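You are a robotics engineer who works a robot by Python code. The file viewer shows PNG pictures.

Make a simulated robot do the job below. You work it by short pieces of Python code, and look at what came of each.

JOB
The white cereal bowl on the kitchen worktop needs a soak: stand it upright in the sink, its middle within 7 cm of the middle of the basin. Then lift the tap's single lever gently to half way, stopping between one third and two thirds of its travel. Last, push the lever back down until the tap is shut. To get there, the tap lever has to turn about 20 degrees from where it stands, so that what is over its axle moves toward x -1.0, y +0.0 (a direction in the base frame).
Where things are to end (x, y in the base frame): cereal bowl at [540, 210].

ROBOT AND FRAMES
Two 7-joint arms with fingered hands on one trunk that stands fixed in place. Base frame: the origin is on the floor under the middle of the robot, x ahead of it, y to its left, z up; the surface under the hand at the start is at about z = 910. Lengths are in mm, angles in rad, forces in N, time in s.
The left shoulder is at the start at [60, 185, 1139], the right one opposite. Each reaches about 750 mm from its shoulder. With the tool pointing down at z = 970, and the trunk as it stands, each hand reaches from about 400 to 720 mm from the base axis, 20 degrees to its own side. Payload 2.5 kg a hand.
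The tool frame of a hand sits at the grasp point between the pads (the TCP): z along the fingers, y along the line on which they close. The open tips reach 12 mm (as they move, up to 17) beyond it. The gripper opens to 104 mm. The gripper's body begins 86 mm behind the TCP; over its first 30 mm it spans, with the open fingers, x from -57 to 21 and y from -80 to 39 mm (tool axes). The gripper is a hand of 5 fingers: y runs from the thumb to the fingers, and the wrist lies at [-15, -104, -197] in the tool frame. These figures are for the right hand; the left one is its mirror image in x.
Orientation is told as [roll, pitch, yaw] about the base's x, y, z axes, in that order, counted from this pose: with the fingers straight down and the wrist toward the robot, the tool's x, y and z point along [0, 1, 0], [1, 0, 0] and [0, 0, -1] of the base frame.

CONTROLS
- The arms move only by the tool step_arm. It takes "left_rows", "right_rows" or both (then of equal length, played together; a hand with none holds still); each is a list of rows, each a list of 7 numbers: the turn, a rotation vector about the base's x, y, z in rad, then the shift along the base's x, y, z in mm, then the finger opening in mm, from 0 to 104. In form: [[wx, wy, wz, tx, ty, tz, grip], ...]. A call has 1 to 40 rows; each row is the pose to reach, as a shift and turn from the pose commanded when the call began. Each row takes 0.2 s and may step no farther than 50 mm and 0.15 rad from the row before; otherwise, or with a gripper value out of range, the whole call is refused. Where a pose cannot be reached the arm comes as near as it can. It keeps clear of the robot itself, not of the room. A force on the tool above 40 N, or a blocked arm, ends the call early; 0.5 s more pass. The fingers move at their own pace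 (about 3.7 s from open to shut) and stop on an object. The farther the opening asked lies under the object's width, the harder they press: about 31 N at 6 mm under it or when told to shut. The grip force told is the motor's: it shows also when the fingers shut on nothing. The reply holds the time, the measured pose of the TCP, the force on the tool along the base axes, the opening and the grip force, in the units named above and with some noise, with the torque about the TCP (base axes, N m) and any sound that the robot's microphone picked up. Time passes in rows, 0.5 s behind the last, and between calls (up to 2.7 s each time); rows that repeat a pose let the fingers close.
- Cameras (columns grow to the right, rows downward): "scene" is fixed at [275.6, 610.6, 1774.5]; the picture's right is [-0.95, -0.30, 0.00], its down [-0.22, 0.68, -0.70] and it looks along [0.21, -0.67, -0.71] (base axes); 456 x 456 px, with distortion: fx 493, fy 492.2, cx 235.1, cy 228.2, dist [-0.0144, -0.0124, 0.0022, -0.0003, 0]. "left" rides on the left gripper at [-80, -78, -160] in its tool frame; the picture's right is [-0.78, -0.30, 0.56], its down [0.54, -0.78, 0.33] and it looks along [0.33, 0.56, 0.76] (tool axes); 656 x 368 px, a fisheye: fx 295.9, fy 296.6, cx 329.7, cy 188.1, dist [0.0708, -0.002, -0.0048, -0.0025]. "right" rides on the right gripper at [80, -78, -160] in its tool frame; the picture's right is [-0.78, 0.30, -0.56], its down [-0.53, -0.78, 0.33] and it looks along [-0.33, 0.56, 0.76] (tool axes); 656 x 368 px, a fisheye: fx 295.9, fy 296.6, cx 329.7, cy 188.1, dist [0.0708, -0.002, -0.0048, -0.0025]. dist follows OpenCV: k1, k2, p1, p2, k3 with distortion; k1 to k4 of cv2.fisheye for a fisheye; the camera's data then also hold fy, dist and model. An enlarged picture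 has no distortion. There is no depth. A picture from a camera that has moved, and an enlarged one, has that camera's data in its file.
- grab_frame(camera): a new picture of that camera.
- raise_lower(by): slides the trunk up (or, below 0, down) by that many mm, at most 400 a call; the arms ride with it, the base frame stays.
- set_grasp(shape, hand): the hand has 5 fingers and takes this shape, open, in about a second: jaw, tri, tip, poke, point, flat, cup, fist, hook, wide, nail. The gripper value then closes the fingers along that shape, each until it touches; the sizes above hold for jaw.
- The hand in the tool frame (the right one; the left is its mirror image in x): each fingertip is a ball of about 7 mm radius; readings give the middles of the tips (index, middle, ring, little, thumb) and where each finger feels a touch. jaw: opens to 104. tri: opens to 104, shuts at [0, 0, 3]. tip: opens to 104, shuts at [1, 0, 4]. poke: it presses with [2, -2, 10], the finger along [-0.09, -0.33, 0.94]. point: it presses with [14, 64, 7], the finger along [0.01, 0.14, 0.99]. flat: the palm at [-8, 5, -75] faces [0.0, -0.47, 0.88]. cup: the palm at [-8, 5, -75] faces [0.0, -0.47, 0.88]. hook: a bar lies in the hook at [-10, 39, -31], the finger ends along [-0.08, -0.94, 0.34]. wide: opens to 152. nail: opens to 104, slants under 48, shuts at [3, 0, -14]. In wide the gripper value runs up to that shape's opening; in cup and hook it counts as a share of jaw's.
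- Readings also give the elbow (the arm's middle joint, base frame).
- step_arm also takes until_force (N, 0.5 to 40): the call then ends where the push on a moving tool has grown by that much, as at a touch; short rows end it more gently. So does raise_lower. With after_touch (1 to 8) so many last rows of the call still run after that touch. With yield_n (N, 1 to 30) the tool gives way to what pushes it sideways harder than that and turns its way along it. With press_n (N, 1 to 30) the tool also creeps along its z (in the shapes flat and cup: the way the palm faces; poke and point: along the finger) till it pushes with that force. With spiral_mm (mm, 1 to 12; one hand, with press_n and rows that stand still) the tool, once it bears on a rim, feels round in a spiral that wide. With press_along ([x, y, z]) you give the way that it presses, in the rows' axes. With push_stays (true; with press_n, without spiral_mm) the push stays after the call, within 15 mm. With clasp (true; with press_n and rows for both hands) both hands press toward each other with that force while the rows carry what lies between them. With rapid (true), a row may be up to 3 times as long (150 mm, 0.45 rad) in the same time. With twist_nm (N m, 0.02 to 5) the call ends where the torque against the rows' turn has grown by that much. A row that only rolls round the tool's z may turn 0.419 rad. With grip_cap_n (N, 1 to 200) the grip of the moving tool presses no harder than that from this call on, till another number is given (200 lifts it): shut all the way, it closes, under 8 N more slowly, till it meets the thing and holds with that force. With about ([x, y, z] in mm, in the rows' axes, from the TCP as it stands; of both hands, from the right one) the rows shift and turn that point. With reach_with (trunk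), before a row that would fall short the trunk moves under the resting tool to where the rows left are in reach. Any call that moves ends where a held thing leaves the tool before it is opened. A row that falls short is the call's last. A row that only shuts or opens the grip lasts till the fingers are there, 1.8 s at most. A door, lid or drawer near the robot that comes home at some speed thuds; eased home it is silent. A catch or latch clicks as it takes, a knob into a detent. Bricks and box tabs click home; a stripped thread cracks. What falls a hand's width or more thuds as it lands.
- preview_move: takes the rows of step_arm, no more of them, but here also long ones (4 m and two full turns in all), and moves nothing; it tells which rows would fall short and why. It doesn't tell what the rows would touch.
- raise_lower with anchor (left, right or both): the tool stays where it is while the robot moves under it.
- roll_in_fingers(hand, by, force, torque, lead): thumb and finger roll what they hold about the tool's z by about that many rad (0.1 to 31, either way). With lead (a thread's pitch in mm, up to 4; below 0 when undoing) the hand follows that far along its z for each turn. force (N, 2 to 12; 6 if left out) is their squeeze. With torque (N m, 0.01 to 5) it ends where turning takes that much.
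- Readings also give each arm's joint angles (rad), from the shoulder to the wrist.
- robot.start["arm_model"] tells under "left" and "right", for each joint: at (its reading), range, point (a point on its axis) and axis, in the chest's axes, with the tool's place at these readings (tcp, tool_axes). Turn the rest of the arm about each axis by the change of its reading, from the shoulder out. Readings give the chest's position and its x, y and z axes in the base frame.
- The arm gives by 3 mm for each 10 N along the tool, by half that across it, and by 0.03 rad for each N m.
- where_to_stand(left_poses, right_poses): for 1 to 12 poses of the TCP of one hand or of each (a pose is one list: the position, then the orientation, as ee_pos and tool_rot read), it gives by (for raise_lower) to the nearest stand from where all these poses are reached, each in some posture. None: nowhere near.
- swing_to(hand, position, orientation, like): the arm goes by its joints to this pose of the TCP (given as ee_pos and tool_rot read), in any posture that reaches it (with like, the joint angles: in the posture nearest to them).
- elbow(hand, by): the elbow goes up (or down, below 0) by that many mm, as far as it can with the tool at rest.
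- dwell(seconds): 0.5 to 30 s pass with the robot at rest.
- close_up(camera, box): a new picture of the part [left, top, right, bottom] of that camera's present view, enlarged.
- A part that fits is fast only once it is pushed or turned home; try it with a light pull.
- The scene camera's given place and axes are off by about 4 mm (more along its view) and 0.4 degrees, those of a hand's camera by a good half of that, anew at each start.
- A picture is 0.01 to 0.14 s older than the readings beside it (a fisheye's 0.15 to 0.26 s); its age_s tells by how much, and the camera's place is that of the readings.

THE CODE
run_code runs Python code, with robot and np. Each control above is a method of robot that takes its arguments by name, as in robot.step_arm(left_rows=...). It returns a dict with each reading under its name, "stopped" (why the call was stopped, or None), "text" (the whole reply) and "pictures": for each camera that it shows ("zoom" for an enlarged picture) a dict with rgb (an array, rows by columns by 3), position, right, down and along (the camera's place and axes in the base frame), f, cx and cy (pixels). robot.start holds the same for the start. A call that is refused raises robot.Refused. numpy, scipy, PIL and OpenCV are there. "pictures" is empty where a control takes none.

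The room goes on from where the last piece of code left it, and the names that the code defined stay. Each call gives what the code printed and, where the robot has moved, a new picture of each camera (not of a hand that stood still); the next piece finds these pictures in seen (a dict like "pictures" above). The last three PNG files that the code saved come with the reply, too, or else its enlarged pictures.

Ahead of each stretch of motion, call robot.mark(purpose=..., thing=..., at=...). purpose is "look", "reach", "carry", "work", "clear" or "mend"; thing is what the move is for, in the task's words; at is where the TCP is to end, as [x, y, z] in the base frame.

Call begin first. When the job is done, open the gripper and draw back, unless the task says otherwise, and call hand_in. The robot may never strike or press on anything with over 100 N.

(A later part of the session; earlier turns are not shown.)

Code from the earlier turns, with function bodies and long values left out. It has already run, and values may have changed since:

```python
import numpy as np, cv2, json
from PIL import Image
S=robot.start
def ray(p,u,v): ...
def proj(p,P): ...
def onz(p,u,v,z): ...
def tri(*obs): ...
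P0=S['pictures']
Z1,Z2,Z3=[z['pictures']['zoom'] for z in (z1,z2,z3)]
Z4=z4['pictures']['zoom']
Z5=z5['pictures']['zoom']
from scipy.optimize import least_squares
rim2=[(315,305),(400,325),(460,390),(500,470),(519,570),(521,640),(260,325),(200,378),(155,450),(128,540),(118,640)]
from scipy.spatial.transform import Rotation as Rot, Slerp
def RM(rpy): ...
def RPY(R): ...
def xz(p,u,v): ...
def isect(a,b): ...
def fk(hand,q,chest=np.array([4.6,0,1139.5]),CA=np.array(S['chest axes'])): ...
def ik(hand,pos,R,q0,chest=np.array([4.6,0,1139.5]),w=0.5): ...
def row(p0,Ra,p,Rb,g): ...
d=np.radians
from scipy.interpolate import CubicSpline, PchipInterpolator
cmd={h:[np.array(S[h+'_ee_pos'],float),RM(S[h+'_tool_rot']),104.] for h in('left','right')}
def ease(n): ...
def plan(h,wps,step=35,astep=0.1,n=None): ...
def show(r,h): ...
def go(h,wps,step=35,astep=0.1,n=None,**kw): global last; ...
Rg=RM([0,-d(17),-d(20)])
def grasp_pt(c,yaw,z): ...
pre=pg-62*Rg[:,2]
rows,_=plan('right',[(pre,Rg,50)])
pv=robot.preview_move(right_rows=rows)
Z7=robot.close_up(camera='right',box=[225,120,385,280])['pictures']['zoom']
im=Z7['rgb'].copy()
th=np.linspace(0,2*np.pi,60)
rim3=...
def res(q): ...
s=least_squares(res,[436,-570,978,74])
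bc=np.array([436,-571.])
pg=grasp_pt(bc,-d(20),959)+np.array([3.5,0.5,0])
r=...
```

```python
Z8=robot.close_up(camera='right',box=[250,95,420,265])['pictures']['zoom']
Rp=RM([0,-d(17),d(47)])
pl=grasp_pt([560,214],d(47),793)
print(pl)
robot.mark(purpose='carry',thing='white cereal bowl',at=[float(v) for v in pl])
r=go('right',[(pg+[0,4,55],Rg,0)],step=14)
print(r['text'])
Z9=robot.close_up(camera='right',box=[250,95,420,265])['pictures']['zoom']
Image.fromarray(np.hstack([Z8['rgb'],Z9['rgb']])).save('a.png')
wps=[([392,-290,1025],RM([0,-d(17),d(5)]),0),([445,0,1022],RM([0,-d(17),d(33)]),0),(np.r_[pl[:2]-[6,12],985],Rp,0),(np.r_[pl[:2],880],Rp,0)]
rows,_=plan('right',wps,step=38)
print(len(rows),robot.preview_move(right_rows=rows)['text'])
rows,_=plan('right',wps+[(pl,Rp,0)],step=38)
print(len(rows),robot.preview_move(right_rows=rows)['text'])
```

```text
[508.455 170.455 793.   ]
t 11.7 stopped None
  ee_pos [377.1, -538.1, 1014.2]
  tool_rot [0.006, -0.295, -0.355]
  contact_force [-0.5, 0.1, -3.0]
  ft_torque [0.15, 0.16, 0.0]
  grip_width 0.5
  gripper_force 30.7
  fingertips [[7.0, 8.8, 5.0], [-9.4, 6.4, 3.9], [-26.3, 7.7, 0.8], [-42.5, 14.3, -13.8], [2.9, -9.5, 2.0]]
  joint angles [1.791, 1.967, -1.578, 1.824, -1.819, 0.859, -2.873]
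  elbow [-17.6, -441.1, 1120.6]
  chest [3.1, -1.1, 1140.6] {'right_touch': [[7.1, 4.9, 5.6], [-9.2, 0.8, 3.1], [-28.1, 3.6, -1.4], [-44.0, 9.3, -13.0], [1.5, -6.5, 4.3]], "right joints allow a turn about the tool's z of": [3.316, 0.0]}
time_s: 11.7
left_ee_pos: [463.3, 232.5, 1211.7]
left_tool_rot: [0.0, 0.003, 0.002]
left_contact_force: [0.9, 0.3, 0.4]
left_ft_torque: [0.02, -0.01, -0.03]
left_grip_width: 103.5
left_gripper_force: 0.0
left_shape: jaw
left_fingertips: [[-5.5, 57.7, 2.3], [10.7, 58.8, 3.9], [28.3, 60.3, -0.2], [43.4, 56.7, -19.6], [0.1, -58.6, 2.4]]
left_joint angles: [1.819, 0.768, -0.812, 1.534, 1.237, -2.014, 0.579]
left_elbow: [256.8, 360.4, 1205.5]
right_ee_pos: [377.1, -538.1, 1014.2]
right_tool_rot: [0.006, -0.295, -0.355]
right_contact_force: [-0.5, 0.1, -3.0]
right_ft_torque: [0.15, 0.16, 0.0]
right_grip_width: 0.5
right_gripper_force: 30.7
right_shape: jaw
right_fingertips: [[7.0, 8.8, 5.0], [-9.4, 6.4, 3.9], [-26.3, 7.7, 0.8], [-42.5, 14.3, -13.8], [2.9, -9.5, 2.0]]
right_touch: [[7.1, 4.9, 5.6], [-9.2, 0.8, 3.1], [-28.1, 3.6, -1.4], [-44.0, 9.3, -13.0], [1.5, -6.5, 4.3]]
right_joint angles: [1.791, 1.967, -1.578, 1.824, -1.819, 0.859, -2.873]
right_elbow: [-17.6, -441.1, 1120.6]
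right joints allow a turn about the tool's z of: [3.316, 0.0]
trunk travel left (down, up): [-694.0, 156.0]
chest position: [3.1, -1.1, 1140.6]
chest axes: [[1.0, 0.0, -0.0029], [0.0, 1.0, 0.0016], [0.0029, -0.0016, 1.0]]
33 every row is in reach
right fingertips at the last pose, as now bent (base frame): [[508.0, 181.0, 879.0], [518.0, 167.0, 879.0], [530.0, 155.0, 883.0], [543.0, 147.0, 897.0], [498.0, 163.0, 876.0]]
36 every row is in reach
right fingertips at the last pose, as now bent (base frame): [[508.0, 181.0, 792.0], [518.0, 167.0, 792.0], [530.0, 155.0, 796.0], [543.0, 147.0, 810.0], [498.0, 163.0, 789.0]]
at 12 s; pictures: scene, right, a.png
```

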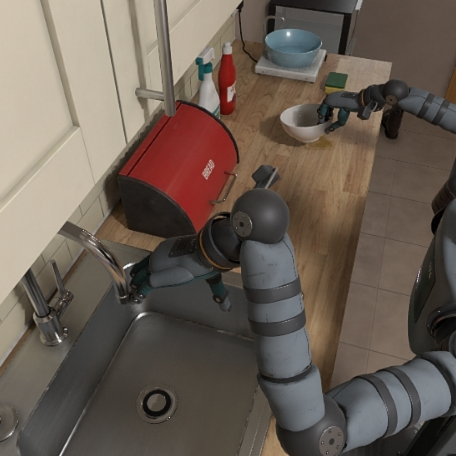

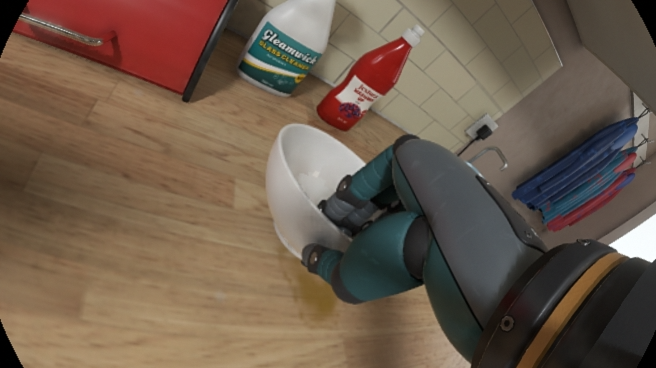

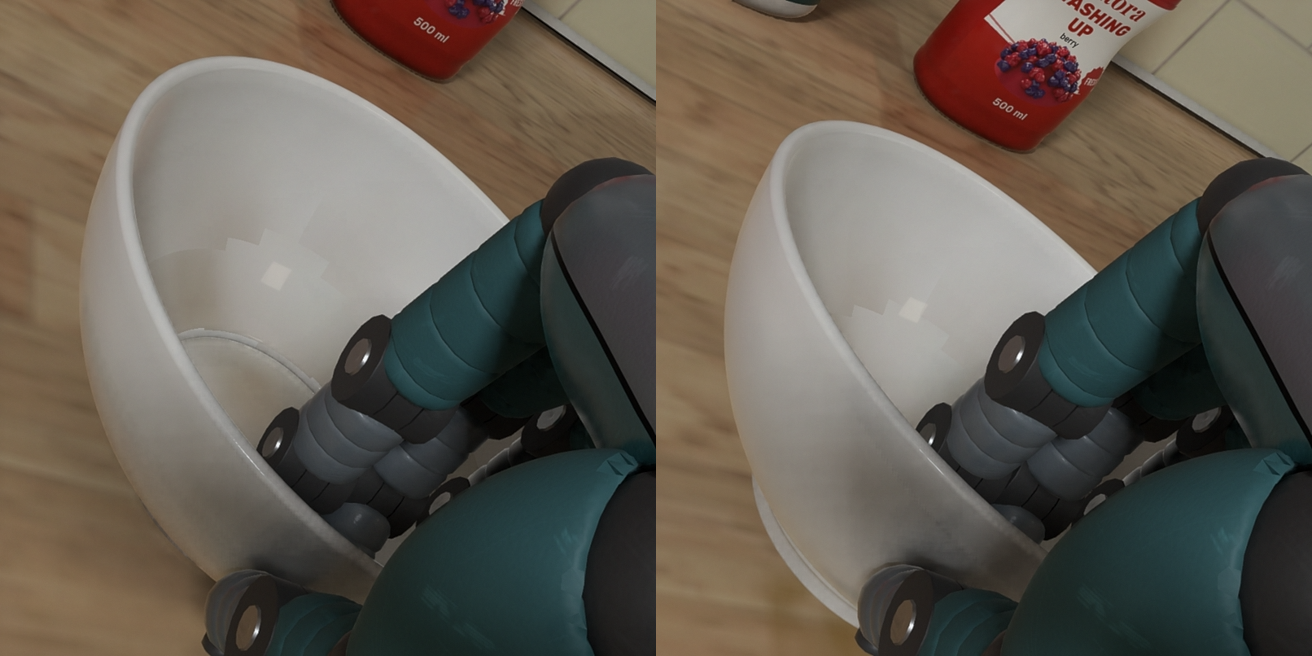

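```python
Z10=robot.close_up(camera='right',box=[250,95,420,265])['pictures']['zoom']
Z11=robot.close_up(camera='scene',box=[265,80,355,170])['pictures']['zoom']
def fitrim(obs,x0,rad=73.5):
    def res(q):
        n=np.array([q[3],q[4],1.]);n/=np.linalg.norm(n);r=[]
        for p,pts in obs:
            for u,v in pts:
                o,dd=ray(p,u,v);X=o+dd*((q[:3]-o)@n)/(dd@n);r.append(np.linalg.norm(X-q[:3])-rad)
        return r
    s=least_squares(res,np.r_[x0,0,0]);n=np.r_[s.x[3:],1];n/=np.linalg.norm(n)
    return s.x[:3],n,np.degrees(np.arccos(n[2])),np.abs(s.fun).max()
a8=[(230,57),(175,68),(133,105),(116,165),(125,240),(155,330),(205,420),(260,485),(320,535),(370,572),(505,213),(440,148),(370,97),(300,67)]
a9=[(u-656,v) for u,v in[(835,121),(795,131),(772,165),(772,225),(800,295),(850,380),(910,455),(970,517),(1030,560),(1095,269),(1040,218),(970,168),(900,133)]]
print(fitrim([(Z8,a8)],[436,-570,978]))
f9=fitrim([(Z9,a9)],[436,-570,1020]);print(f9)
Rh=RM(last['right_tool_rot']);ph=np.array(last['right_ee_pos'])
print('in tool',Rh.T@(f9[0]-ph),Rh.T@f9[1])
Image.fromarray(np.hstack([Z10['rgb'],np.clip(4*np.abs(Z10['rgb'].astype(int)-Z9['rgb']),0,255).astype(np.uint8)])).save('a.png')
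Image.fromarray(Z11['rgb']).save('b.png')
```

```text
(array([ 441.878, -578.509,  970.864]), array([-0.044,  0.022,  0.999]), np.float64(2.842913014484684), np.float64(0.6127618115825157))
(array([ 440.466, -577.899, 1012.432]), array([ 0.136, -0.074,  0.988]), np.float64(8.924801406225397), np.float64(0.7162484002283378))
in tool [-15.429  69.57   22.896] [-0.016  0.434 -0.901]
at 12 s; pictures: a.png, b.png
```

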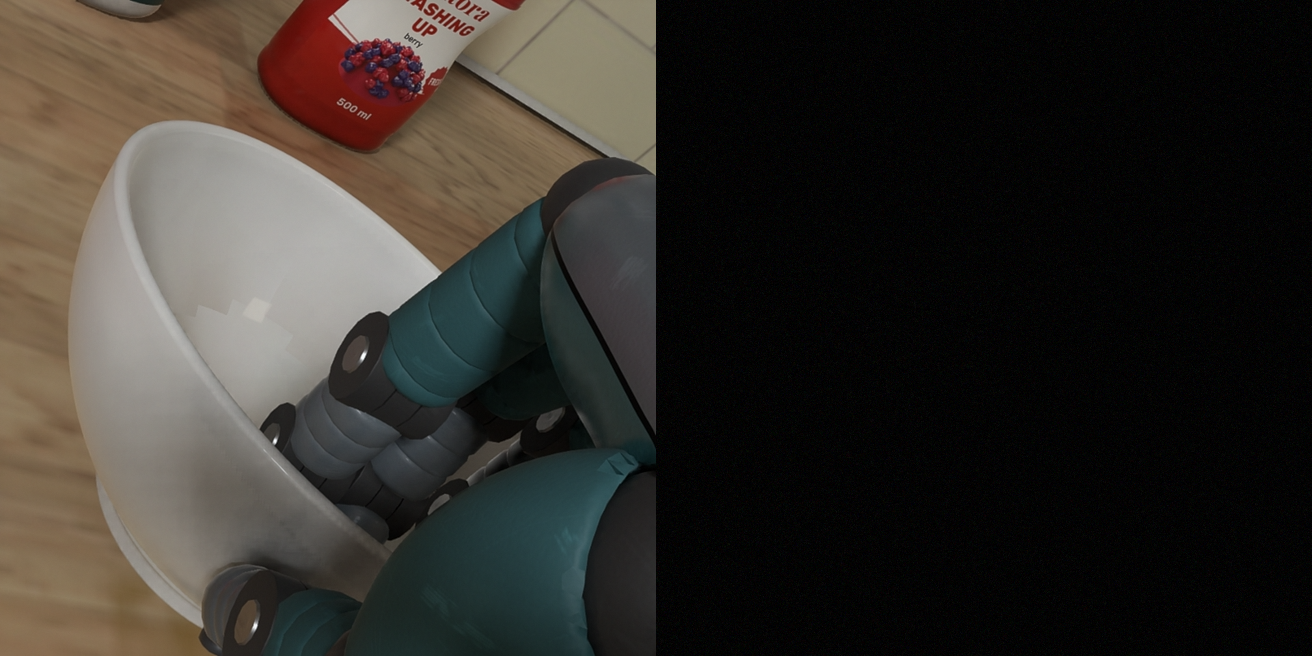

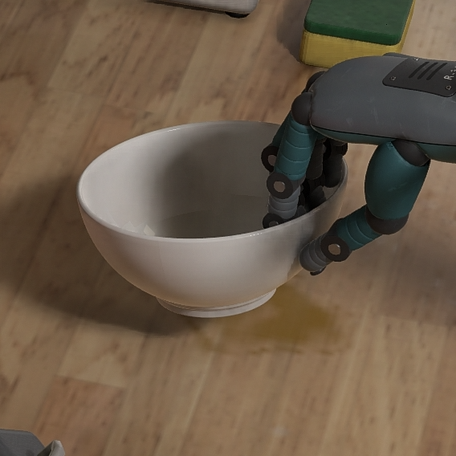

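```python
pl=np.array([508,173,793.])
wps=[([392,-290,1035],RM([0,-d(20),d(5)]),0),([445,0,1030],RM([0,-d(20),d(33)]),0),(np.r_[pl[:2]-[8,18],975],Rp,0),(np.r_[pl[:2],875],Rp,0)]
rows,_=plan('right',wps,step=34)
pv=robot.preview_move(right_rows=rows);print(len(rows),pv['text'])
if 'every row is in reach' in pv['text']:
    r=go('right',wps,step=34)
```

```text
37 every row is in reach
right fingertips at the last pose, as now bent (base frame): [[507.0, 183.0, 874.0], [517.0, 169.0, 874.0], [530.0, 157.0, 878.0], [543.0, 149.0, 892.0], [498.0, 166.0, 871.0]]
t 20.0 stopped None
  ee_pos [505.0, 172.7, 876.9]
  tool_rot [0.003, -0.297, 0.818]
  contact_force [0.1, -0.1, -3.2]
  ft_torque [-0.13, 0.19, 0.01]
  grip_width 0.4
  gripper_force 31.0
  fingertips [[5.8, 8.4, 5.1], [-11.9, 6.4, 3.8], [-26.3, 7.7, 0.8], [-42.2, 12.8, -12.9], [-0.3, -11.4, 1.7]]
  joint angles [1.408, 0.101, -1.742, 1.408, -2.461, 0.623, -2.166]
  elbow [324.9, -192.5, 1091.3]
  chest [5.1, 1.7, 1138.9] {'right_touch': [[5.4, 5.8, 4.5], [-9.4, 1.4, 2.8], [-27.8, 1.7, 0.9], [-44.4, 7.9, -12.2], [-1.2, -7.2, 3.8]], "right joints allow a turn about the tool's z of": [1.222, -0.175]}
at 20 s; pictures: scene, right
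```

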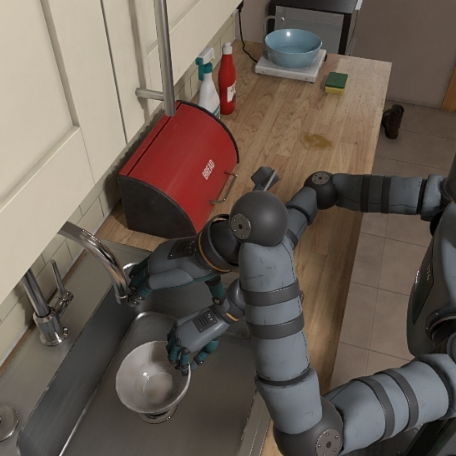

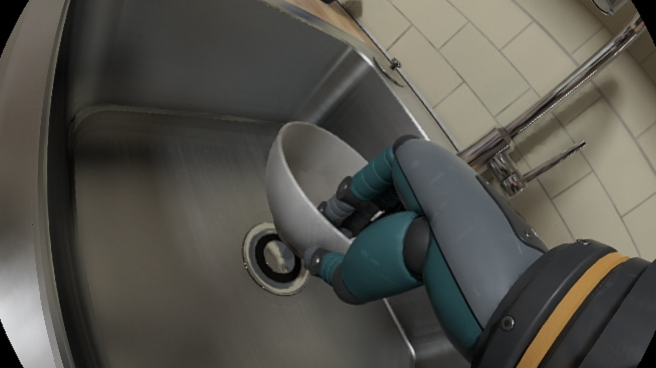

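```python
RB=seen['right']
LB=robot.grab_frame(camera='left')['pictures']['left']
Z12=robot.close_up(camera='left',box=[456,168,656,368])['pictures']['zoom']
Z13=robot.close_up(camera='right',box=[470,100,600,230])['pictures']['zoom']
print(RB['position'])
print('near rim',[onz(RB,u,v,912) for u,v in[(62,20),(50,120),(49,220),(60,320)]])
print('drain',tri((RB,277,257),(P0['left'],448,231),(P0['right'],46,141)))
im=Z12['rgb'].copy()
pts=fk('right',last['right_joint angles'])[2]
for X in (RB['position'],pts[5]):
    u,v=proj(Z12,X)[0];cv2.circle(im,(int(u),int(v)),4,(255,0,0),-1)
    u,v=proj(Z12,[X[0],X[1],912])[0];cv2.circle(im,(int(u),int(v)),4,(0,255,0),-1)
print(pts[5])
Image.fromarray(im).save('a.png');Image.fromarray(cv2.resize(LB['rgb'],None,fx=2,fy=2)).save('b.png');Image.fromarray(Z13['rgb']).save('c.png')
```

```text
[ 363.4  139.2 1005.9]
near rim [array([356.804, 301.289, 912.   ]), array([358.727, 230.144, 912.   ]), array([358.501, 189.431, 912.   ]), array([357.485, 159.505, 912.   ])]
drain (array([572.5, 208.1, 738.3]), [1.9, 4.0, 3.1])
[ 403.976   44.61  1036.572]
at 20 s; pictures: a.png, b.png, c.png
```

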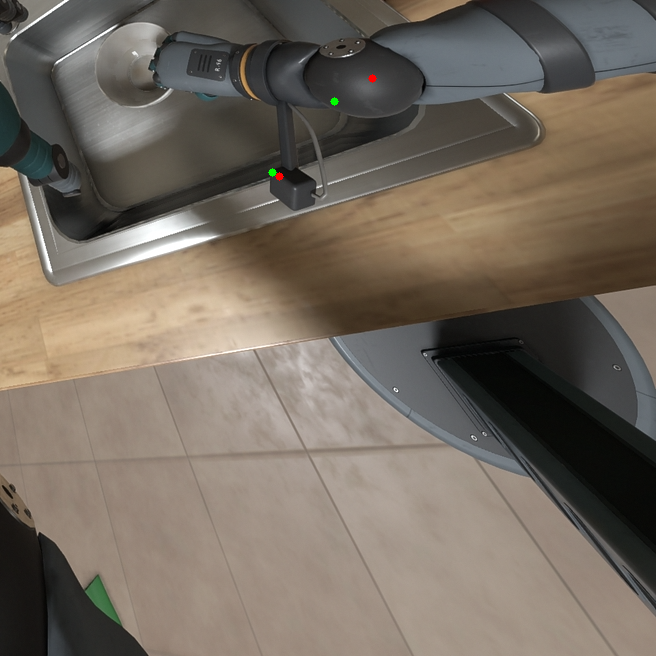

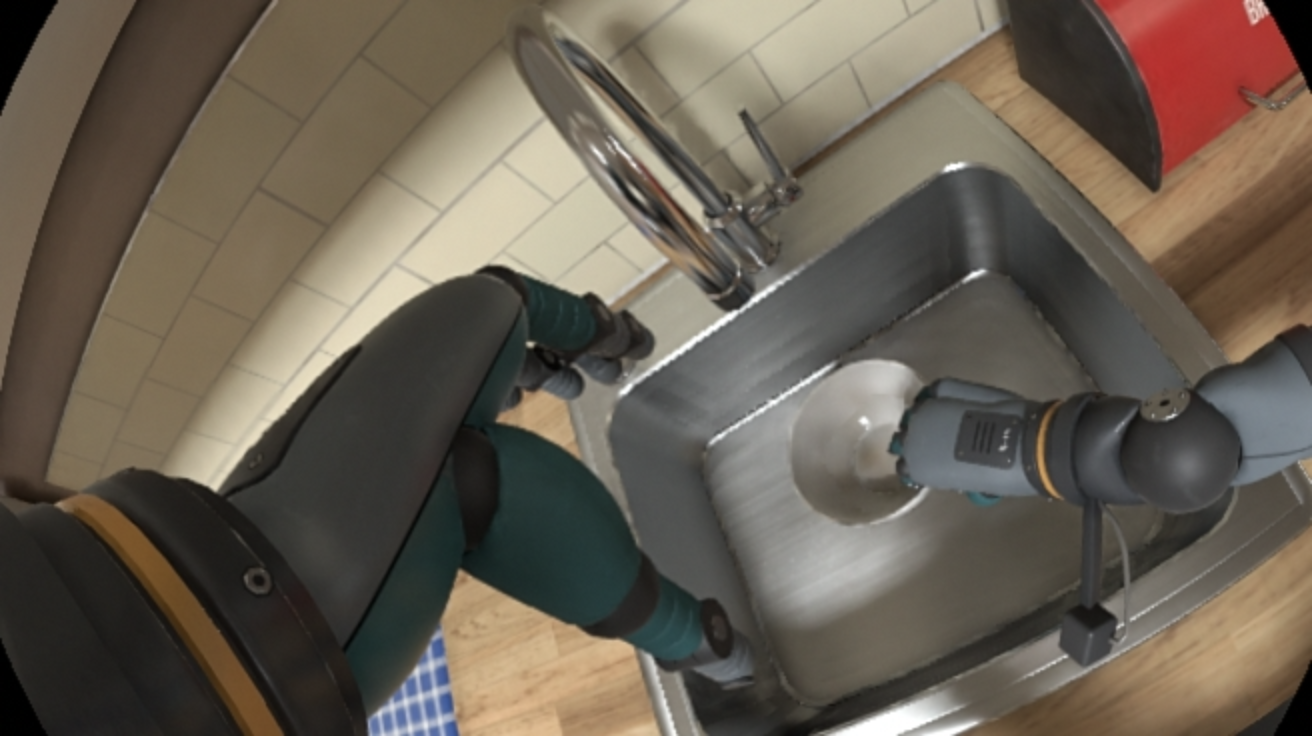

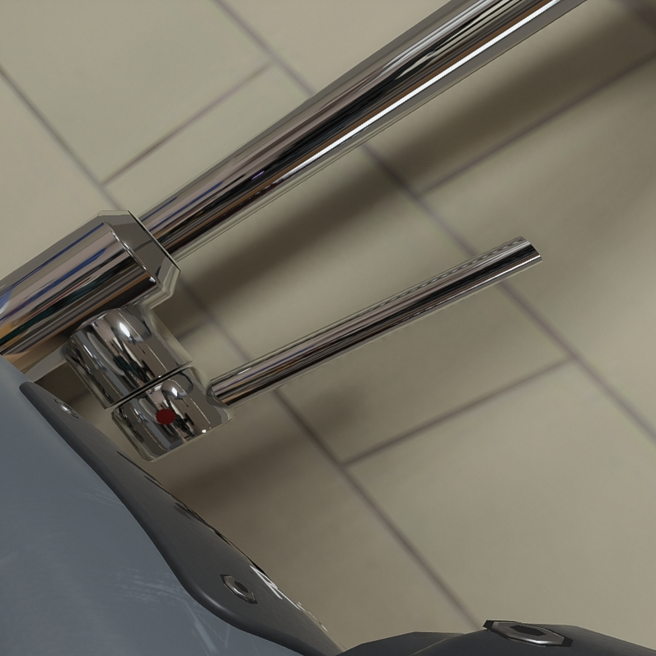

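```python
Rp=RM([0,-d(14),d(57)]);pl=np.array([514,167,786.])
cr,cd,ca=[Rp@np.array(v) for v in([-0.78,0.30,-0.56],[-0.53,-0.78,0.33],[-0.33,0.56,0.76])]
c0=pl+[-3,0,3]+Rp@[80,-78,-160]
print(np.array([c0+a*cr+b*cd+c*ca for a in(-15,15) for b in(-15,15) for c in(0,-28)]).round())
q,e,er=ik('right',pl,Rp,np.array(last['right_joint angles']));print(q,e,fk('right',q)[2][[3,5]])
rows,_=plan('right',[(pl,Rp,0)],n=20)
pv=robot.preview_move(right_rows=rows);print(len(rows),pv['text'])
if 'every row is in reach' in pv['text']:
    robot.mark(purpose='carry',thing='white cereal bowl',at=[512,167,791])
    r=go('right',[(pl+[0,0,40],Rp,0),(pl,Rp,0)],n=20,step=10,astep=0.05,until_force=4.5)
    print(r['text'][:300])
```

```text
[[369. 132. 924.]
 [351. 120. 941.]
 [372. 106. 909.]
 [353.  94. 925.]
 [392. 123. 942.]
 [373. 111. 959.]
 [394.  97. 927.]
 [375.  85. 944.]]
[ 1.259 -0.012 -1.844  0.989 -1.896  0.297 -2.905] 0.006658039592504406 [[ 315.126 -162.55  1051.477]
 [ 445.372   33.851  952.111]]
20 every row is in reach
right fingertips at the last pose, as now bent (base frame): [[512.0, 175.0, 784.0], [524.0, 165.0, 784.0], [538.0, 156.0, 788.0], [552.0, 150.0, 802.0], [506.0, 157.0, 782.0]]
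t 24.9 stopped stopped in row 19 (right hand): the force on the tool changed by as much as was asked; the commanded pose now lies on the row's line, as far along as the tool got
  ee_pos [514.0, 165.6, 792.5]
  tool_rot [0.0, -0.248, 0.995]
  contact_force [-0.1, 0.3, -0.8]
  ft_torque [-0.04, -0.04, -0.03]
  grip_width 0.3
  gripper_force 31.1
  fingertips [[5.4, 6.5, 5.1], [-10.9, 5.6, 3.5], [-26.1, 6.9, -0.8], [-40.7, 11.5, -12.8], [0.0, -12.8, 3.2]]
  joint angles [1.375, -0.014, -2.023, 1.065, -1.997, 0.213, -2.613]
  elbow [322.8, -164.6, 1077.7]
  chest [4.7, 1.6, 1138.9] {'right_touch': [[6.7, 1.9, 4.8], [-9.8, 0.5, 3.9], [-27.2, 1.9, 0.1], [-43.8, 7.2, -13.9], [-1.9, -9.0, 4.7]], "right joints allow a turn about the tool's z of": [0.0, 0.0], 'stopped in row 19 (right hand)': "the force on the tool changed by as much as was asked; the commanded pose now lies on the row's line, as far along as the tool got"}
time_s: 24.9
left_ee_pos: [465.4, 236.4, 1210.2]
left_tool_rot: [-0.002, 0.003, 0.002]
left_contact_force: [-1.7, -0.2, -0.6]
left_ft_torque: [-0.03, 0.01, 0.0]
left_grip_width: 103.5
left_gripper_force: 0.1
left_shape: jaw
left_fingertips: [[-5.5, 57.7, 2.3], [10.7, 58.8, 3.9], [28.3, 60.3, -0.2],
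at 25 s; pictures: scene, right
```

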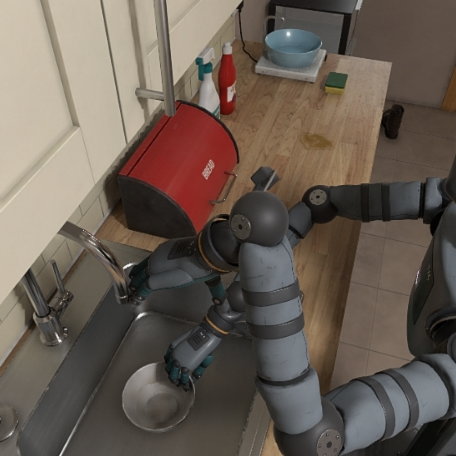

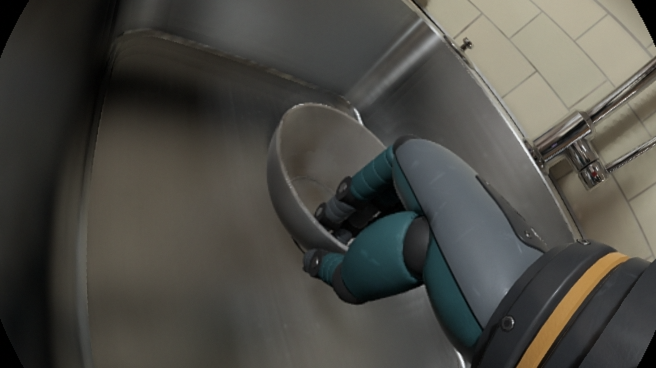

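```python
park=np.array([450,-190,1085.]);Rpark=RM([0,-d(24),d(30)])
wps=[(cmd['right'][0]+[-3,-5,60],RM([0,-d(14),d(55)]),44),([495,110,975],RM([0,-d(17),d(47)]),50),(park,Rpark,60)]
cmd['right'][2]=40
rows,_=plan('right',wps,step=36)
pv=robot.preview_move(right_rows=rows);print(len(rows),pv['text'])
robot.mark(purpose='clear',thing='white cereal bowl',at=[float(v) for v in park])
r=robot.step_arm(right_rows=[[0,0,0,0,0,0,40]]);show(r,'right')
if 'every row is in reach' in pv['text'] and not r['stopped'] and r['right_grip_width']>33:
    r=go('right',wps,step=36)
```

```text
22 every row is in reach
right fingertips at the last pose, as now bent (base frame): [[451.0, -182.0, 1082.0], [458.0, -197.0, 1084.0], [466.0, -210.0, 1087.0], [472.0, -224.0, 1101.0], [438.0, -196.0, 1076.0]]
t 27.1 stopped None
  ee_pos [511.7, 165.5, 790.9]
  tool_rot [0.0, -0.248, 0.995]
  contact_force [-0.2, -0.6, 0.6]
  ft_torque [0.02, -0.05, -0.03]
  grip_width 41.8
  gripper_force 0.1
  fingertips [[6.4, 27.5, 3.7], [-10.7, 27.1, 3.4], [-27.1, 28.7, -0.4], [-43.5, 29.8, -12.4], [-0.4, -27.4, 3.0]]
  joint angles [1.363, -0.002, -2.0, 1.084, -2.046, 0.229, -2.587]
  elbow [322.7, -168.5, 1075.1]
  chest [4.7, 1.5, 1139.0] {'left_mean force': [-0.05, -0.18, 0.05], 'right_mean force': [0.07, -0.06, -0.06], "right joints allow a turn about the tool's z of": [0.0, 0.0]}
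t 32.6 stopped None
  ee_pos [446.5, -190.5, 1086.7]
  tool_rot [0.006, -0.413, 0.52]
  contact_force [-0.3, 0.3, -0.1]
  ft_torque [-0.04, 0.02, 0.02]
  grip_width 58.6
  gripper_force 0.1
  fingertips [[5.8, 37.7, 4.1], [-10.8, 37.4, 4.3], [-27.9, 37.2, 0.2], [-41.8, 39.3, -12.3], [-0.2, -38.3, 3.3]]
  joint angles [1.97, 1.443, -1.632, 2.192, -1.639, 0.787, -2.793]
  elbow [109.4, -448.9, 1158.6]
  chest [3.4, -0.5, 1139.9] {"right joints allow a turn about the tool's z of": [5.934, 0.0]}
at 33 s; pictures: scene, right
```

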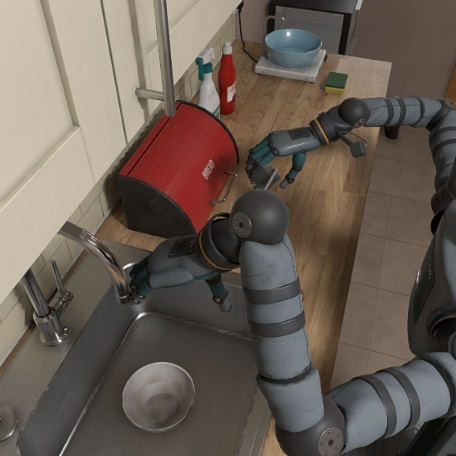

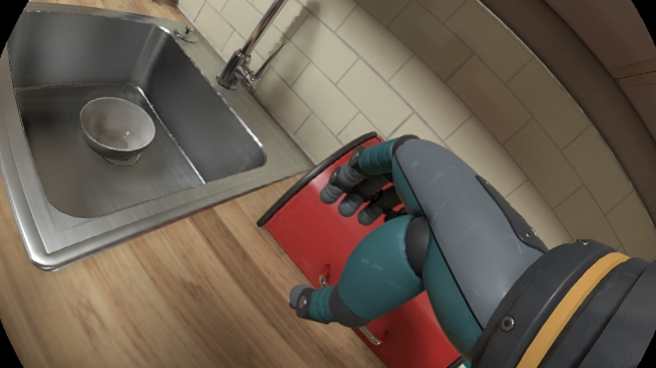

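```python
def zoom(c,b): return robot.close_up(camera=c,box=b)['pictures']['zoom']
A1=zoom('right',[210,20,300,110]);A2=zoom('right',[68,80,168,180]);A3=zoom('left',[385,170,505,290]);A4=zoom('scene',[110,350,210,450])
A5=zoom('left',[240,0,420,180]);A6=zoom('scene',[20,250,120,350])
def cat(*ps,h=656): return np.hstack([cv2.resize(p['rgb'] if isinstance(p,dict) else p,(h,h),interpolation=cv2.INTER_CUBIC) for p in ps])
Image.fromarray(cat(A2,A3)).save('a.png');Image.fromarray(cat(A1,A5)).save('b.png');Image.fromarray(cat(A4,A6,h=456)).save('c.png')
```

```text
at 33 s; pictures: a.png, b.png, c.png
```

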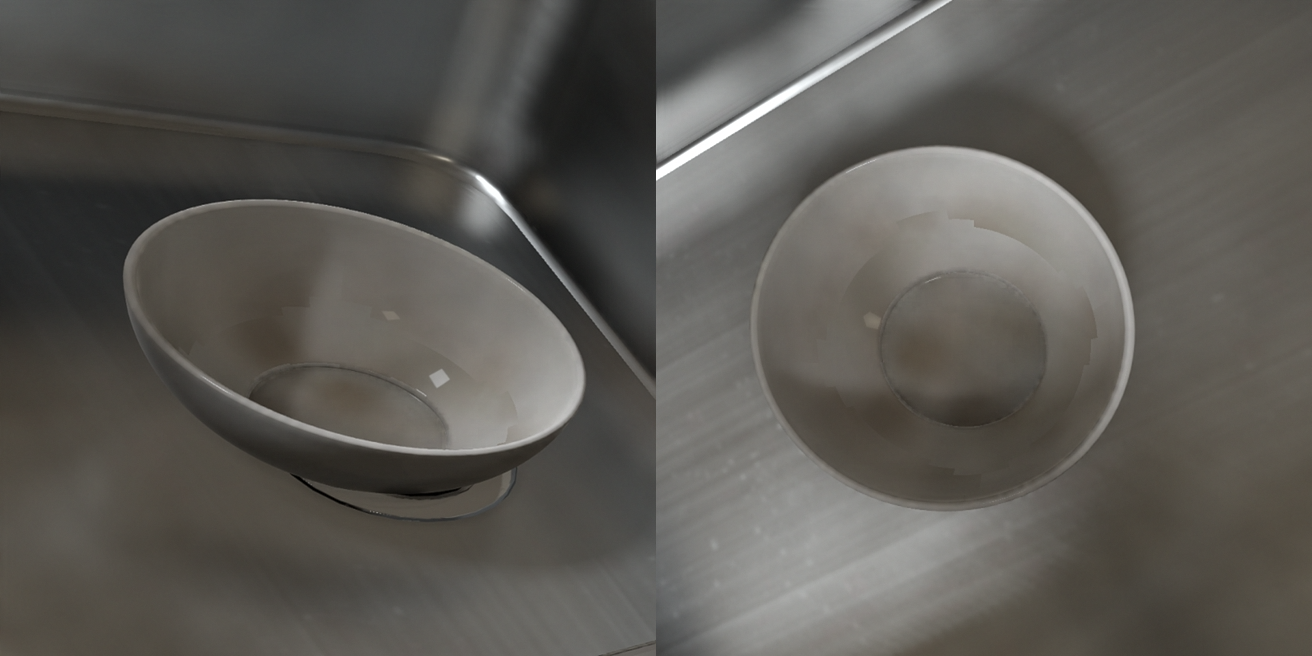

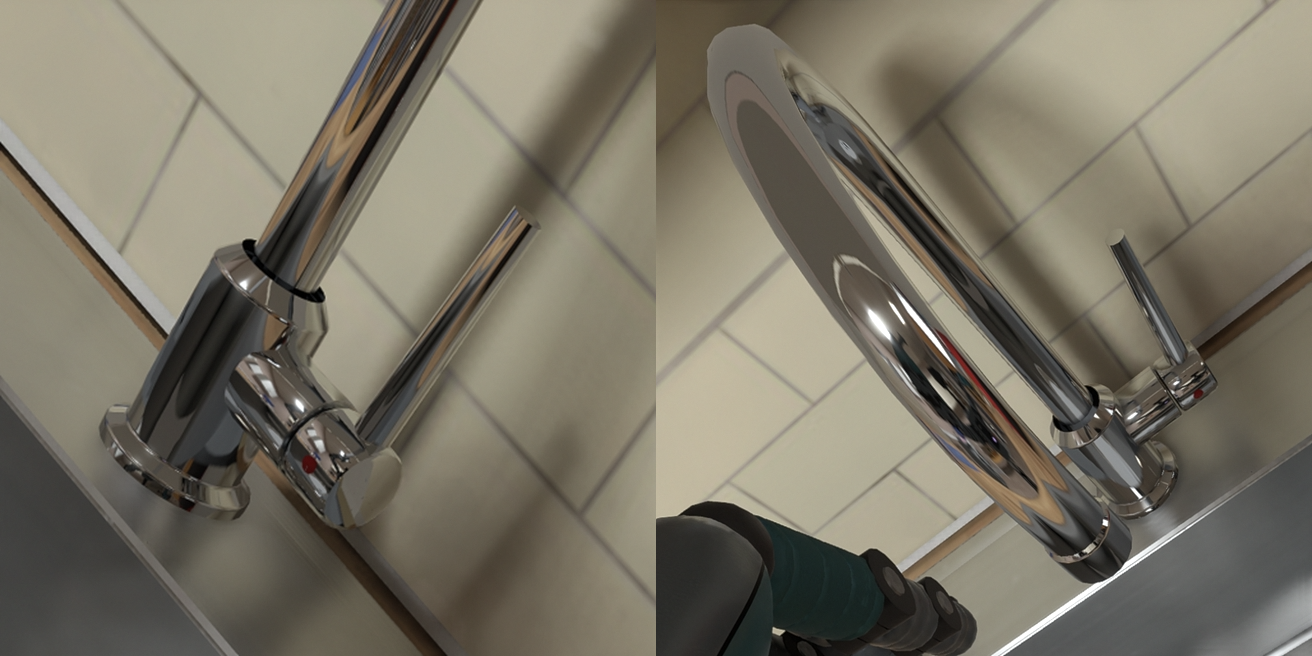

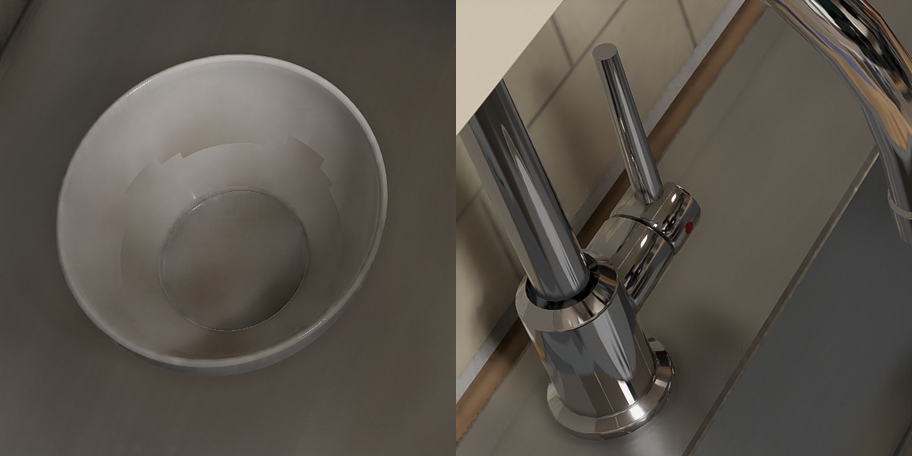

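```python
b2=[(124,275),(150,226),(250,199),(350,210),(450,245),(530,295),(585,375),(555,432),(460,455),(350,443),(250,409),(170,355)]
b3=[(u-656,v) for u,v in[(752,325),(790,215),(870,159),(945,146),(1040,172),(1110,242),(1135,330),(1105,430),(1035,491),(950,511),(850,489),(780,422)]]
print('bowl',fitrim([(A2,b2),(A3,b3)],[560,215,810]))
tipo=[(Z3,261,113),(Z4,422,84),(Z13,533,250),(A1,527,216),(A5,1116-656,236)]
print('tip',tri(*tipo),tri(*tipo,(A6,604-456,51)))
rooto=[(Z3,356,298),(Z4,437,337),(Z13,213,395),(A1,371,440),(A5,1178-656,356)]
print('root',tri(*rooto),tri(*rooto,(A6,650-456,195)))
doto=[(Z3,388,353),(Z4,395,388),(Z13,165,416),(A1,309,464),(A5,1198-656,394)]
print('dot',tri(*doto))
def ony(p,u,v,y):
    o,dd=ray(p,u,v);return o+dd*(y-o[1])/dd[1]
print('spout',[ony(Z2,u,v,208).round() for u,v in[(375,277),(365,220),(345,170),(305,120),(250,80),(195,55)]])
def onx(p,u,v,x):
    o,dd=ray(p,u,v);return o+dd*(x-o[0])/dd[0]
print('arch top',onx(A5,740-656,40,715))
print('rod dia',np.linalg.norm(onx(Z13,524,237,775)-onx(Z13,541,262,775)),'col',onx(Z13,450,0,775),onx(Z13,580,0,775),onx(Z13,142,221,775),onx(Z13,175,256,775))
ZH=zoom('scene',[110,190,290,370]);ZH2=zoom('scene',[235,85,375,225])
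Image.fromarray(cat(ZH,ZH2)).save('a.png')
```

```text
bowl (array([558.613, 218.247, 803.412]), array([-0.016, -0.016,  1.   ]), np.float64(1.3206827719868393), np.float64(3.761745545044434))
tip (array([ 777.4,  140.2, 1066.6]), [2.6, 2.3, 1.9, 2.9, 2.6]) (array([ 780.1,  140.4, 1066.6]), [1.5, 4.3, 1.8, 4.3, 1.1, 6.3])
root (array([779.1, 147.1, 975.7]), [2.4, 2.9, 1.1, 2.5, 3.0]) (array([781.1, 147. , 975.8]), [1.2, 4.6, 1.3, 3.8, 1.6, 6.1])
dot (array([761. , 149. , 961.4]), [2.7, 2.7, 1.7, 2.6, 2.7])
spout [array([ 596.,  208., 1113.]), array([ 592.,  208., 1164.]), array([ 596.,  208., 1202.]), array([ 611.,  208., 1235.]), array([ 636.,  208., 1255.]), array([ 664.,  208., 1264.])]
arch top [ 715.     200.878 1262.547]
rod dia 8.840572948180544 col [ 775.     216.692 1093.726] [ 775.     194.839 1112.204] [775.    213.513 993.403] [775.    195.895 994.097]
at 33 s; pictures: a.png
```

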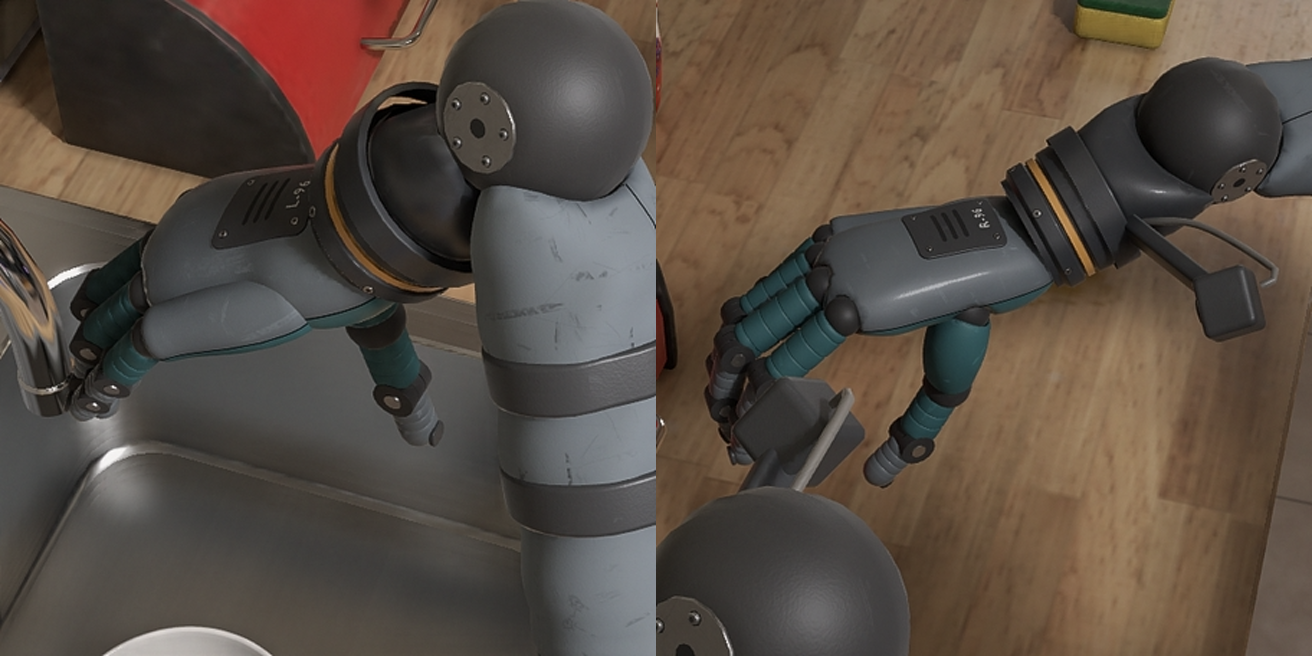

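```python
def Rlev(yaw):
    ex=np.array([0,-0.075,1.]);ex/=np.linalg.norm(ex)
    ez=np.array([np.cos(yaw),np.sin(yaw),0]);ez-=ex*(ez@ex);ez/=np.linalg.norm(ez)
    return np.stack([ex,np.cross(ez,ex),ez],1)
RL=Rlev(d(34));gL=np.array([778,141.5,1050.]);AX=np.array([778,147,961.])
tapP=np.array([[778,207,z] for z in range(995,1172,8)]+[[686+92*np.cos(a),207,1172+92*np.sin(a)] for a in np.linspace(0,np.pi,40)]+[[594,207,z] for z in range(1110,1172,8)])
def seg(a,b,r,n=6): return [(np.array(a)+(np.array(b)-np.array(a))*t,r) for t in np.linspace(0,1,n)]
def handballs(g):
    y=g/2+7;B=seg([15,-104,-197],[15,-50,-126],38)+[(np.array([-85,-86,-172]),26)]+seg([0,-80,-165],[-80,-80,-165],8)
    for xt,xk in((-6,-16),(11,5),(28,25),(43,46)):
        B+=seg([xt,y,3],[(xt+xk)/2,max(y+8,32),-22],9)+seg([(xt+xk)/2,max(y+8,32),-22],[xk,26,-58],11)+seg([xk,26,-58],[xk,-30,-110],15)
    B+=seg([0,-y,3],[-4,-max(y,40),-40],10)+seg([-4,-max(y,40),-40],[-8,-30,-90],15)
    return B
def clear(p,R,g): return min(np.linalg.norm(tapP-(p+R@c),axis=1).min()-r-12 for c,r in handballs(g))
sl=Slerp([0,1],Rot.from_matrix([cmd['left'][1],RL]))
preL=gL-48*RL[:,2]
wpsL=[([500,125,1140],sl(0.45).as_matrix(),75),([620,75,1068],sl(0.88).as_matrix(),48),(preL,RL,40)]
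rows,_=plan('left',wpsL,step=34,astep=0.11)
q=np.array(S['left_joint angles'])
for rw in rows:
    p=cmd['left'][0]+rw[3:6];R=Rot.from_rotvec(rw[:3]).as_matrix()@cmd['left'][1]
    q,e,er=ik('left',p,R,q);pts=fk('left',q)[2]
    print(p.round(),round(clear(p,R,rw[6])),q.round(2),round(e,1),pts[3].round(),pts[5].round())
def lev(a,g=gL,R=RL):
    Q=Rot.from_rotvec([0,-a,0]).as_matrix();return AX+Q@(g-AX),Q@R
ex=[row(cmd['left'][0],cmd['left'][1],*lev(d(a),gL+[4,0,0]),20) for a in(0,5,10,15,21,10,0,-3)]
print([round(clear(*lev(d(a)),40)) for a in(0,10,20)])
print(robot.preview_move(left_rows=rows+ex)['text'])
```

```text
[ 464.  234. 1211.] 53 [ 1.82  0.76 -0.82  1.53  1.23 -2.01  0.58] 0.0 [ 256.  360. 1204.] [ 360.  248. 1408.]
[ 464.  230. 1209.] 53 [ 1.82  0.76 -0.83  1.54  1.23 -2.    0.58] 0.0 [ 257.  360. 1203.] [ 358.  242. 1406.]
[ 464.  225. 1207.] 52 [ 1.81  0.75 -0.84  1.58  1.22 -2.    0.58] 0.0 [ 258.  359. 1202.] [ 356.  233. 1402.]
[ 465.  218. 1203.] 52 [ 1.81  0.74 -0.85  1.61  1.2  -1.99  0.59] 0.0 [ 260.  357. 1201.] [ 353.  222. 1397.]
[ 466.  209. 1198.] 51 [ 1.8   0.73 -0.87  1.66  1.18 -1.99  0.59] 0.0 [ 263.  354. 1200.] [ 350.  207. 1390.]
[ 467.  199. 1193.] 50 [ 1.79  0.72 -0.89  1.71  1.15 -1.98  0.59] 0.0 [ 266.  350. 1198.] [ 347.  190. 1381.]
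[ 470.  188. 1186.] 48 [ 1.78  0.69 -0.92  1.76  1.11 -1.96  0.59] 0.0 [ 270.  345. 1197.] [ 343.  171. 1370.]
[ 473.  176. 1179.] 44 [ 1.78  0.67 -0.96  1.81  1.07 -1.95  0.58] 0.0 [ 275.  340. 1196.] [ 340.  152. 1357.]
[ 478.  163. 1171.] 42 [ 1.77  0.64 -1.01  1.86  1.01 -1.93  0.57] 0.0 [ 280.  333. 1194.] [ 337.  132. 1341.]
[ 484.  151. 1162.] 44 [ 1.76  0.61 -1.06  1.9   0.94 -1.91  0.55] 0.0 [ 285.  326. 1192.] [ 334.  112. 1324.]
[ 490.  139. 1153.] 49 [ 1.75  0.58 -1.13  1.94  0.87 -1.89  0.53] 0.0 [ 290.  319. 1190.] [ 332.   94. 1305.]
[ 497.  129. 1144.] 57 [ 1.74  0.56 -1.2   1.97  0.79 -1.86  0.5 ] 0.0 [ 294.  312. 1187.] [ 330.   78. 1284.]
[ 506.  119. 1134.] 66 [ 1.73  0.54 -1.27  1.99  0.7  -1.83  0.47] 0.0 [ 298.  306. 1184.] [ 330.   65. 1261.]
[ 517.  109. 1123.] 76 [ 1.72  0.51 -1.35  1.99  0.6  -1.78  0.44] 0.0 [ 302.  300. 1179.] [ 333.   52. 1237.]
[ 532.   99. 1111.] 87 [ 1.7   0.48 -1.44  1.98  0.5  -1.72  0.4 ] 0.0 [ 306.  293. 1174.] [ 340.   42. 1212.]
[ 548.   91. 1100.] 95 [ 1.68  0.46 -1.52  1.94  0.4  -1.65  0.37] 0.0 [ 310.  286. 1169.] [ 350.   34. 1186.]
[ 567.   83. 1090.] 91 [ 1.67  0.43 -1.59  1.89  0.31 -1.57  0.33] 0.0 [ 312.  281. 1163.] [ 362.   30. 1162.]
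[ 586.   78. 1080.] 90 [ 1.65  0.42 -1.66  1.82  0.22 -1.48  0.3 ] 0.0 [ 315.  276. 1158.] [ 377.   29. 1140.]
[ 606.   76. 1073.] 91 [ 1.64  0.4  -1.72  1.75  0.14 -1.39  0.28] 0.0 [ 316.  272. 1153.] [ 392.   31. 1120.]
[ 625.   75. 1067.] 94 [ 1.62  0.39 -1.77  1.68  0.07 -1.3   0.26] 0.0 [ 317.  270. 1149.] [ 408.   35. 1104.]
[ 646.   79. 1062.] 97 [ 1.61  0.38 -1.79  1.59  0.03 -1.21  0.26] 0.0 [ 318.  267. 1145.] [ 427.   42. 1093.]
[ 667.   85. 1058.] 100 [ 1.6   0.37 -1.81  1.49 -0.01 -1.11  0.26] 0.0 [ 319.  265. 1142.] [ 448.   51. 1084.]
[ 687.   93. 1054.] 99 [ 1.59  0.36 -1.83  1.39 -0.05 -1.01  0.27] 0.0 [ 320.  262. 1138.] [ 467.   61. 1077.]
[ 705.  100. 1052.] 97 [ 1.57  0.34 -1.84  1.29 -0.09 -0.92  0.28] 0.0 [ 321.  258. 1135.] [ 484.   71. 1071.]
[ 719.  106. 1050.] 83 [ 1.56  0.33 -1.85  1.2  -0.12 -0.85  0.29] 0.0 [ 322.  253. 1132.] [ 498.   79. 1067.]
[ 730.  111. 1049.] 72 [ 1.55  0.31 -1.85  1.13 -0.15 -0.79  0.31] 0.0 [ 323.  249. 1129.] [ 508.   85. 1064.]
[ 736.  114. 1048.] 66 [ 1.55  0.3  -1.86  1.08 -0.17 -0.76  0.32] 0.0 [ 324.  246. 1127.] [ 514.   89. 1062.]
[ 738.  115. 1048.] 64 [ 1.54  0.3  -1.86  1.07 -0.18 -0.74  0.32] 0.0 [ 324.  245. 1127.] [ 516.   90. 1061.]
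[21, 28, 38]
every row is in reach
left fingertips at the last pose, as now bent (base frame): [[820.0, 96.0, 1038.0], [822.0, 94.0, 1055.0], [820.0, 90.0, 1072.0], [803.0, 80.0, 1087.0], [755.0, 192.0, 1055.0]]
at 33 s; pictures: scene
```

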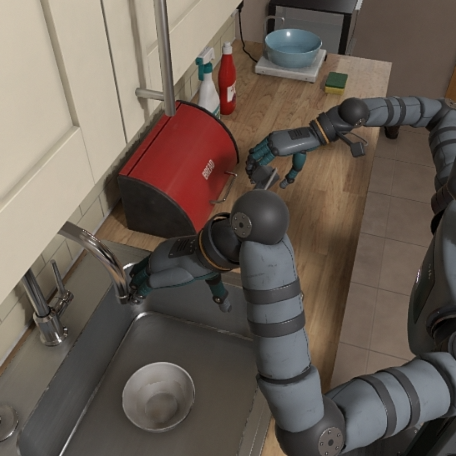

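```python
robot.mark(purpose='reach',thing='tap lever',at=[float(v) for v in gL])
r=go('left',wpsL,step=34,astep=0.11)
B1=zoom('left',[250,110,450,310]);B2=zoom('scene',[20,235,150,365]);B3=zoom('right',[190,10,310,130])
def mk(p,Ps):
    im=p['rgb'].copy()
    for u,v in proj(p,Ps): cv2.circle(im,(int(round(u)),int(round(v))),3,(0,255,0),-1)
    return im
Ps=[[778,140.2,1066.6],[779,147,975.7],gL]
Image.fromarray(mk(B1,Ps)).save('a.png');Image.fromarray(cat(mk(B2,Ps),mk(B3,Ps))).save('b.png')
```

```text
t 39.2 stopped None
  ee_pos [738.0, 116.0, 1049.1]
  tool_rot [1.61, 0.068, -0.979]
  contact_force [0.2, -0.7, -0.8]
  ft_torque [0.0, 0.0, 0.01]
  grip_width 40.5
  gripper_force 0.1
  fingertips [[-5.9, 26.3, 4.1], [10.4, 27.8, 4.7], [27.9, 28.4, -0.3], [43.4, 30.1, -11.6], [-0.2, -29.1, 2.8]]
  joint angles [1.628, 0.295, -1.998, 1.115, -0.122, -0.773, 0.415]
  elbow [322.2, 244.6, 1145.4]
  chest [4.3, -0.9, 1137.8] {"left joints allow a turn about the tool's z of": [1.047, -1.047]}
at 39 s; pictures: scene, left, a.png, b.png
```

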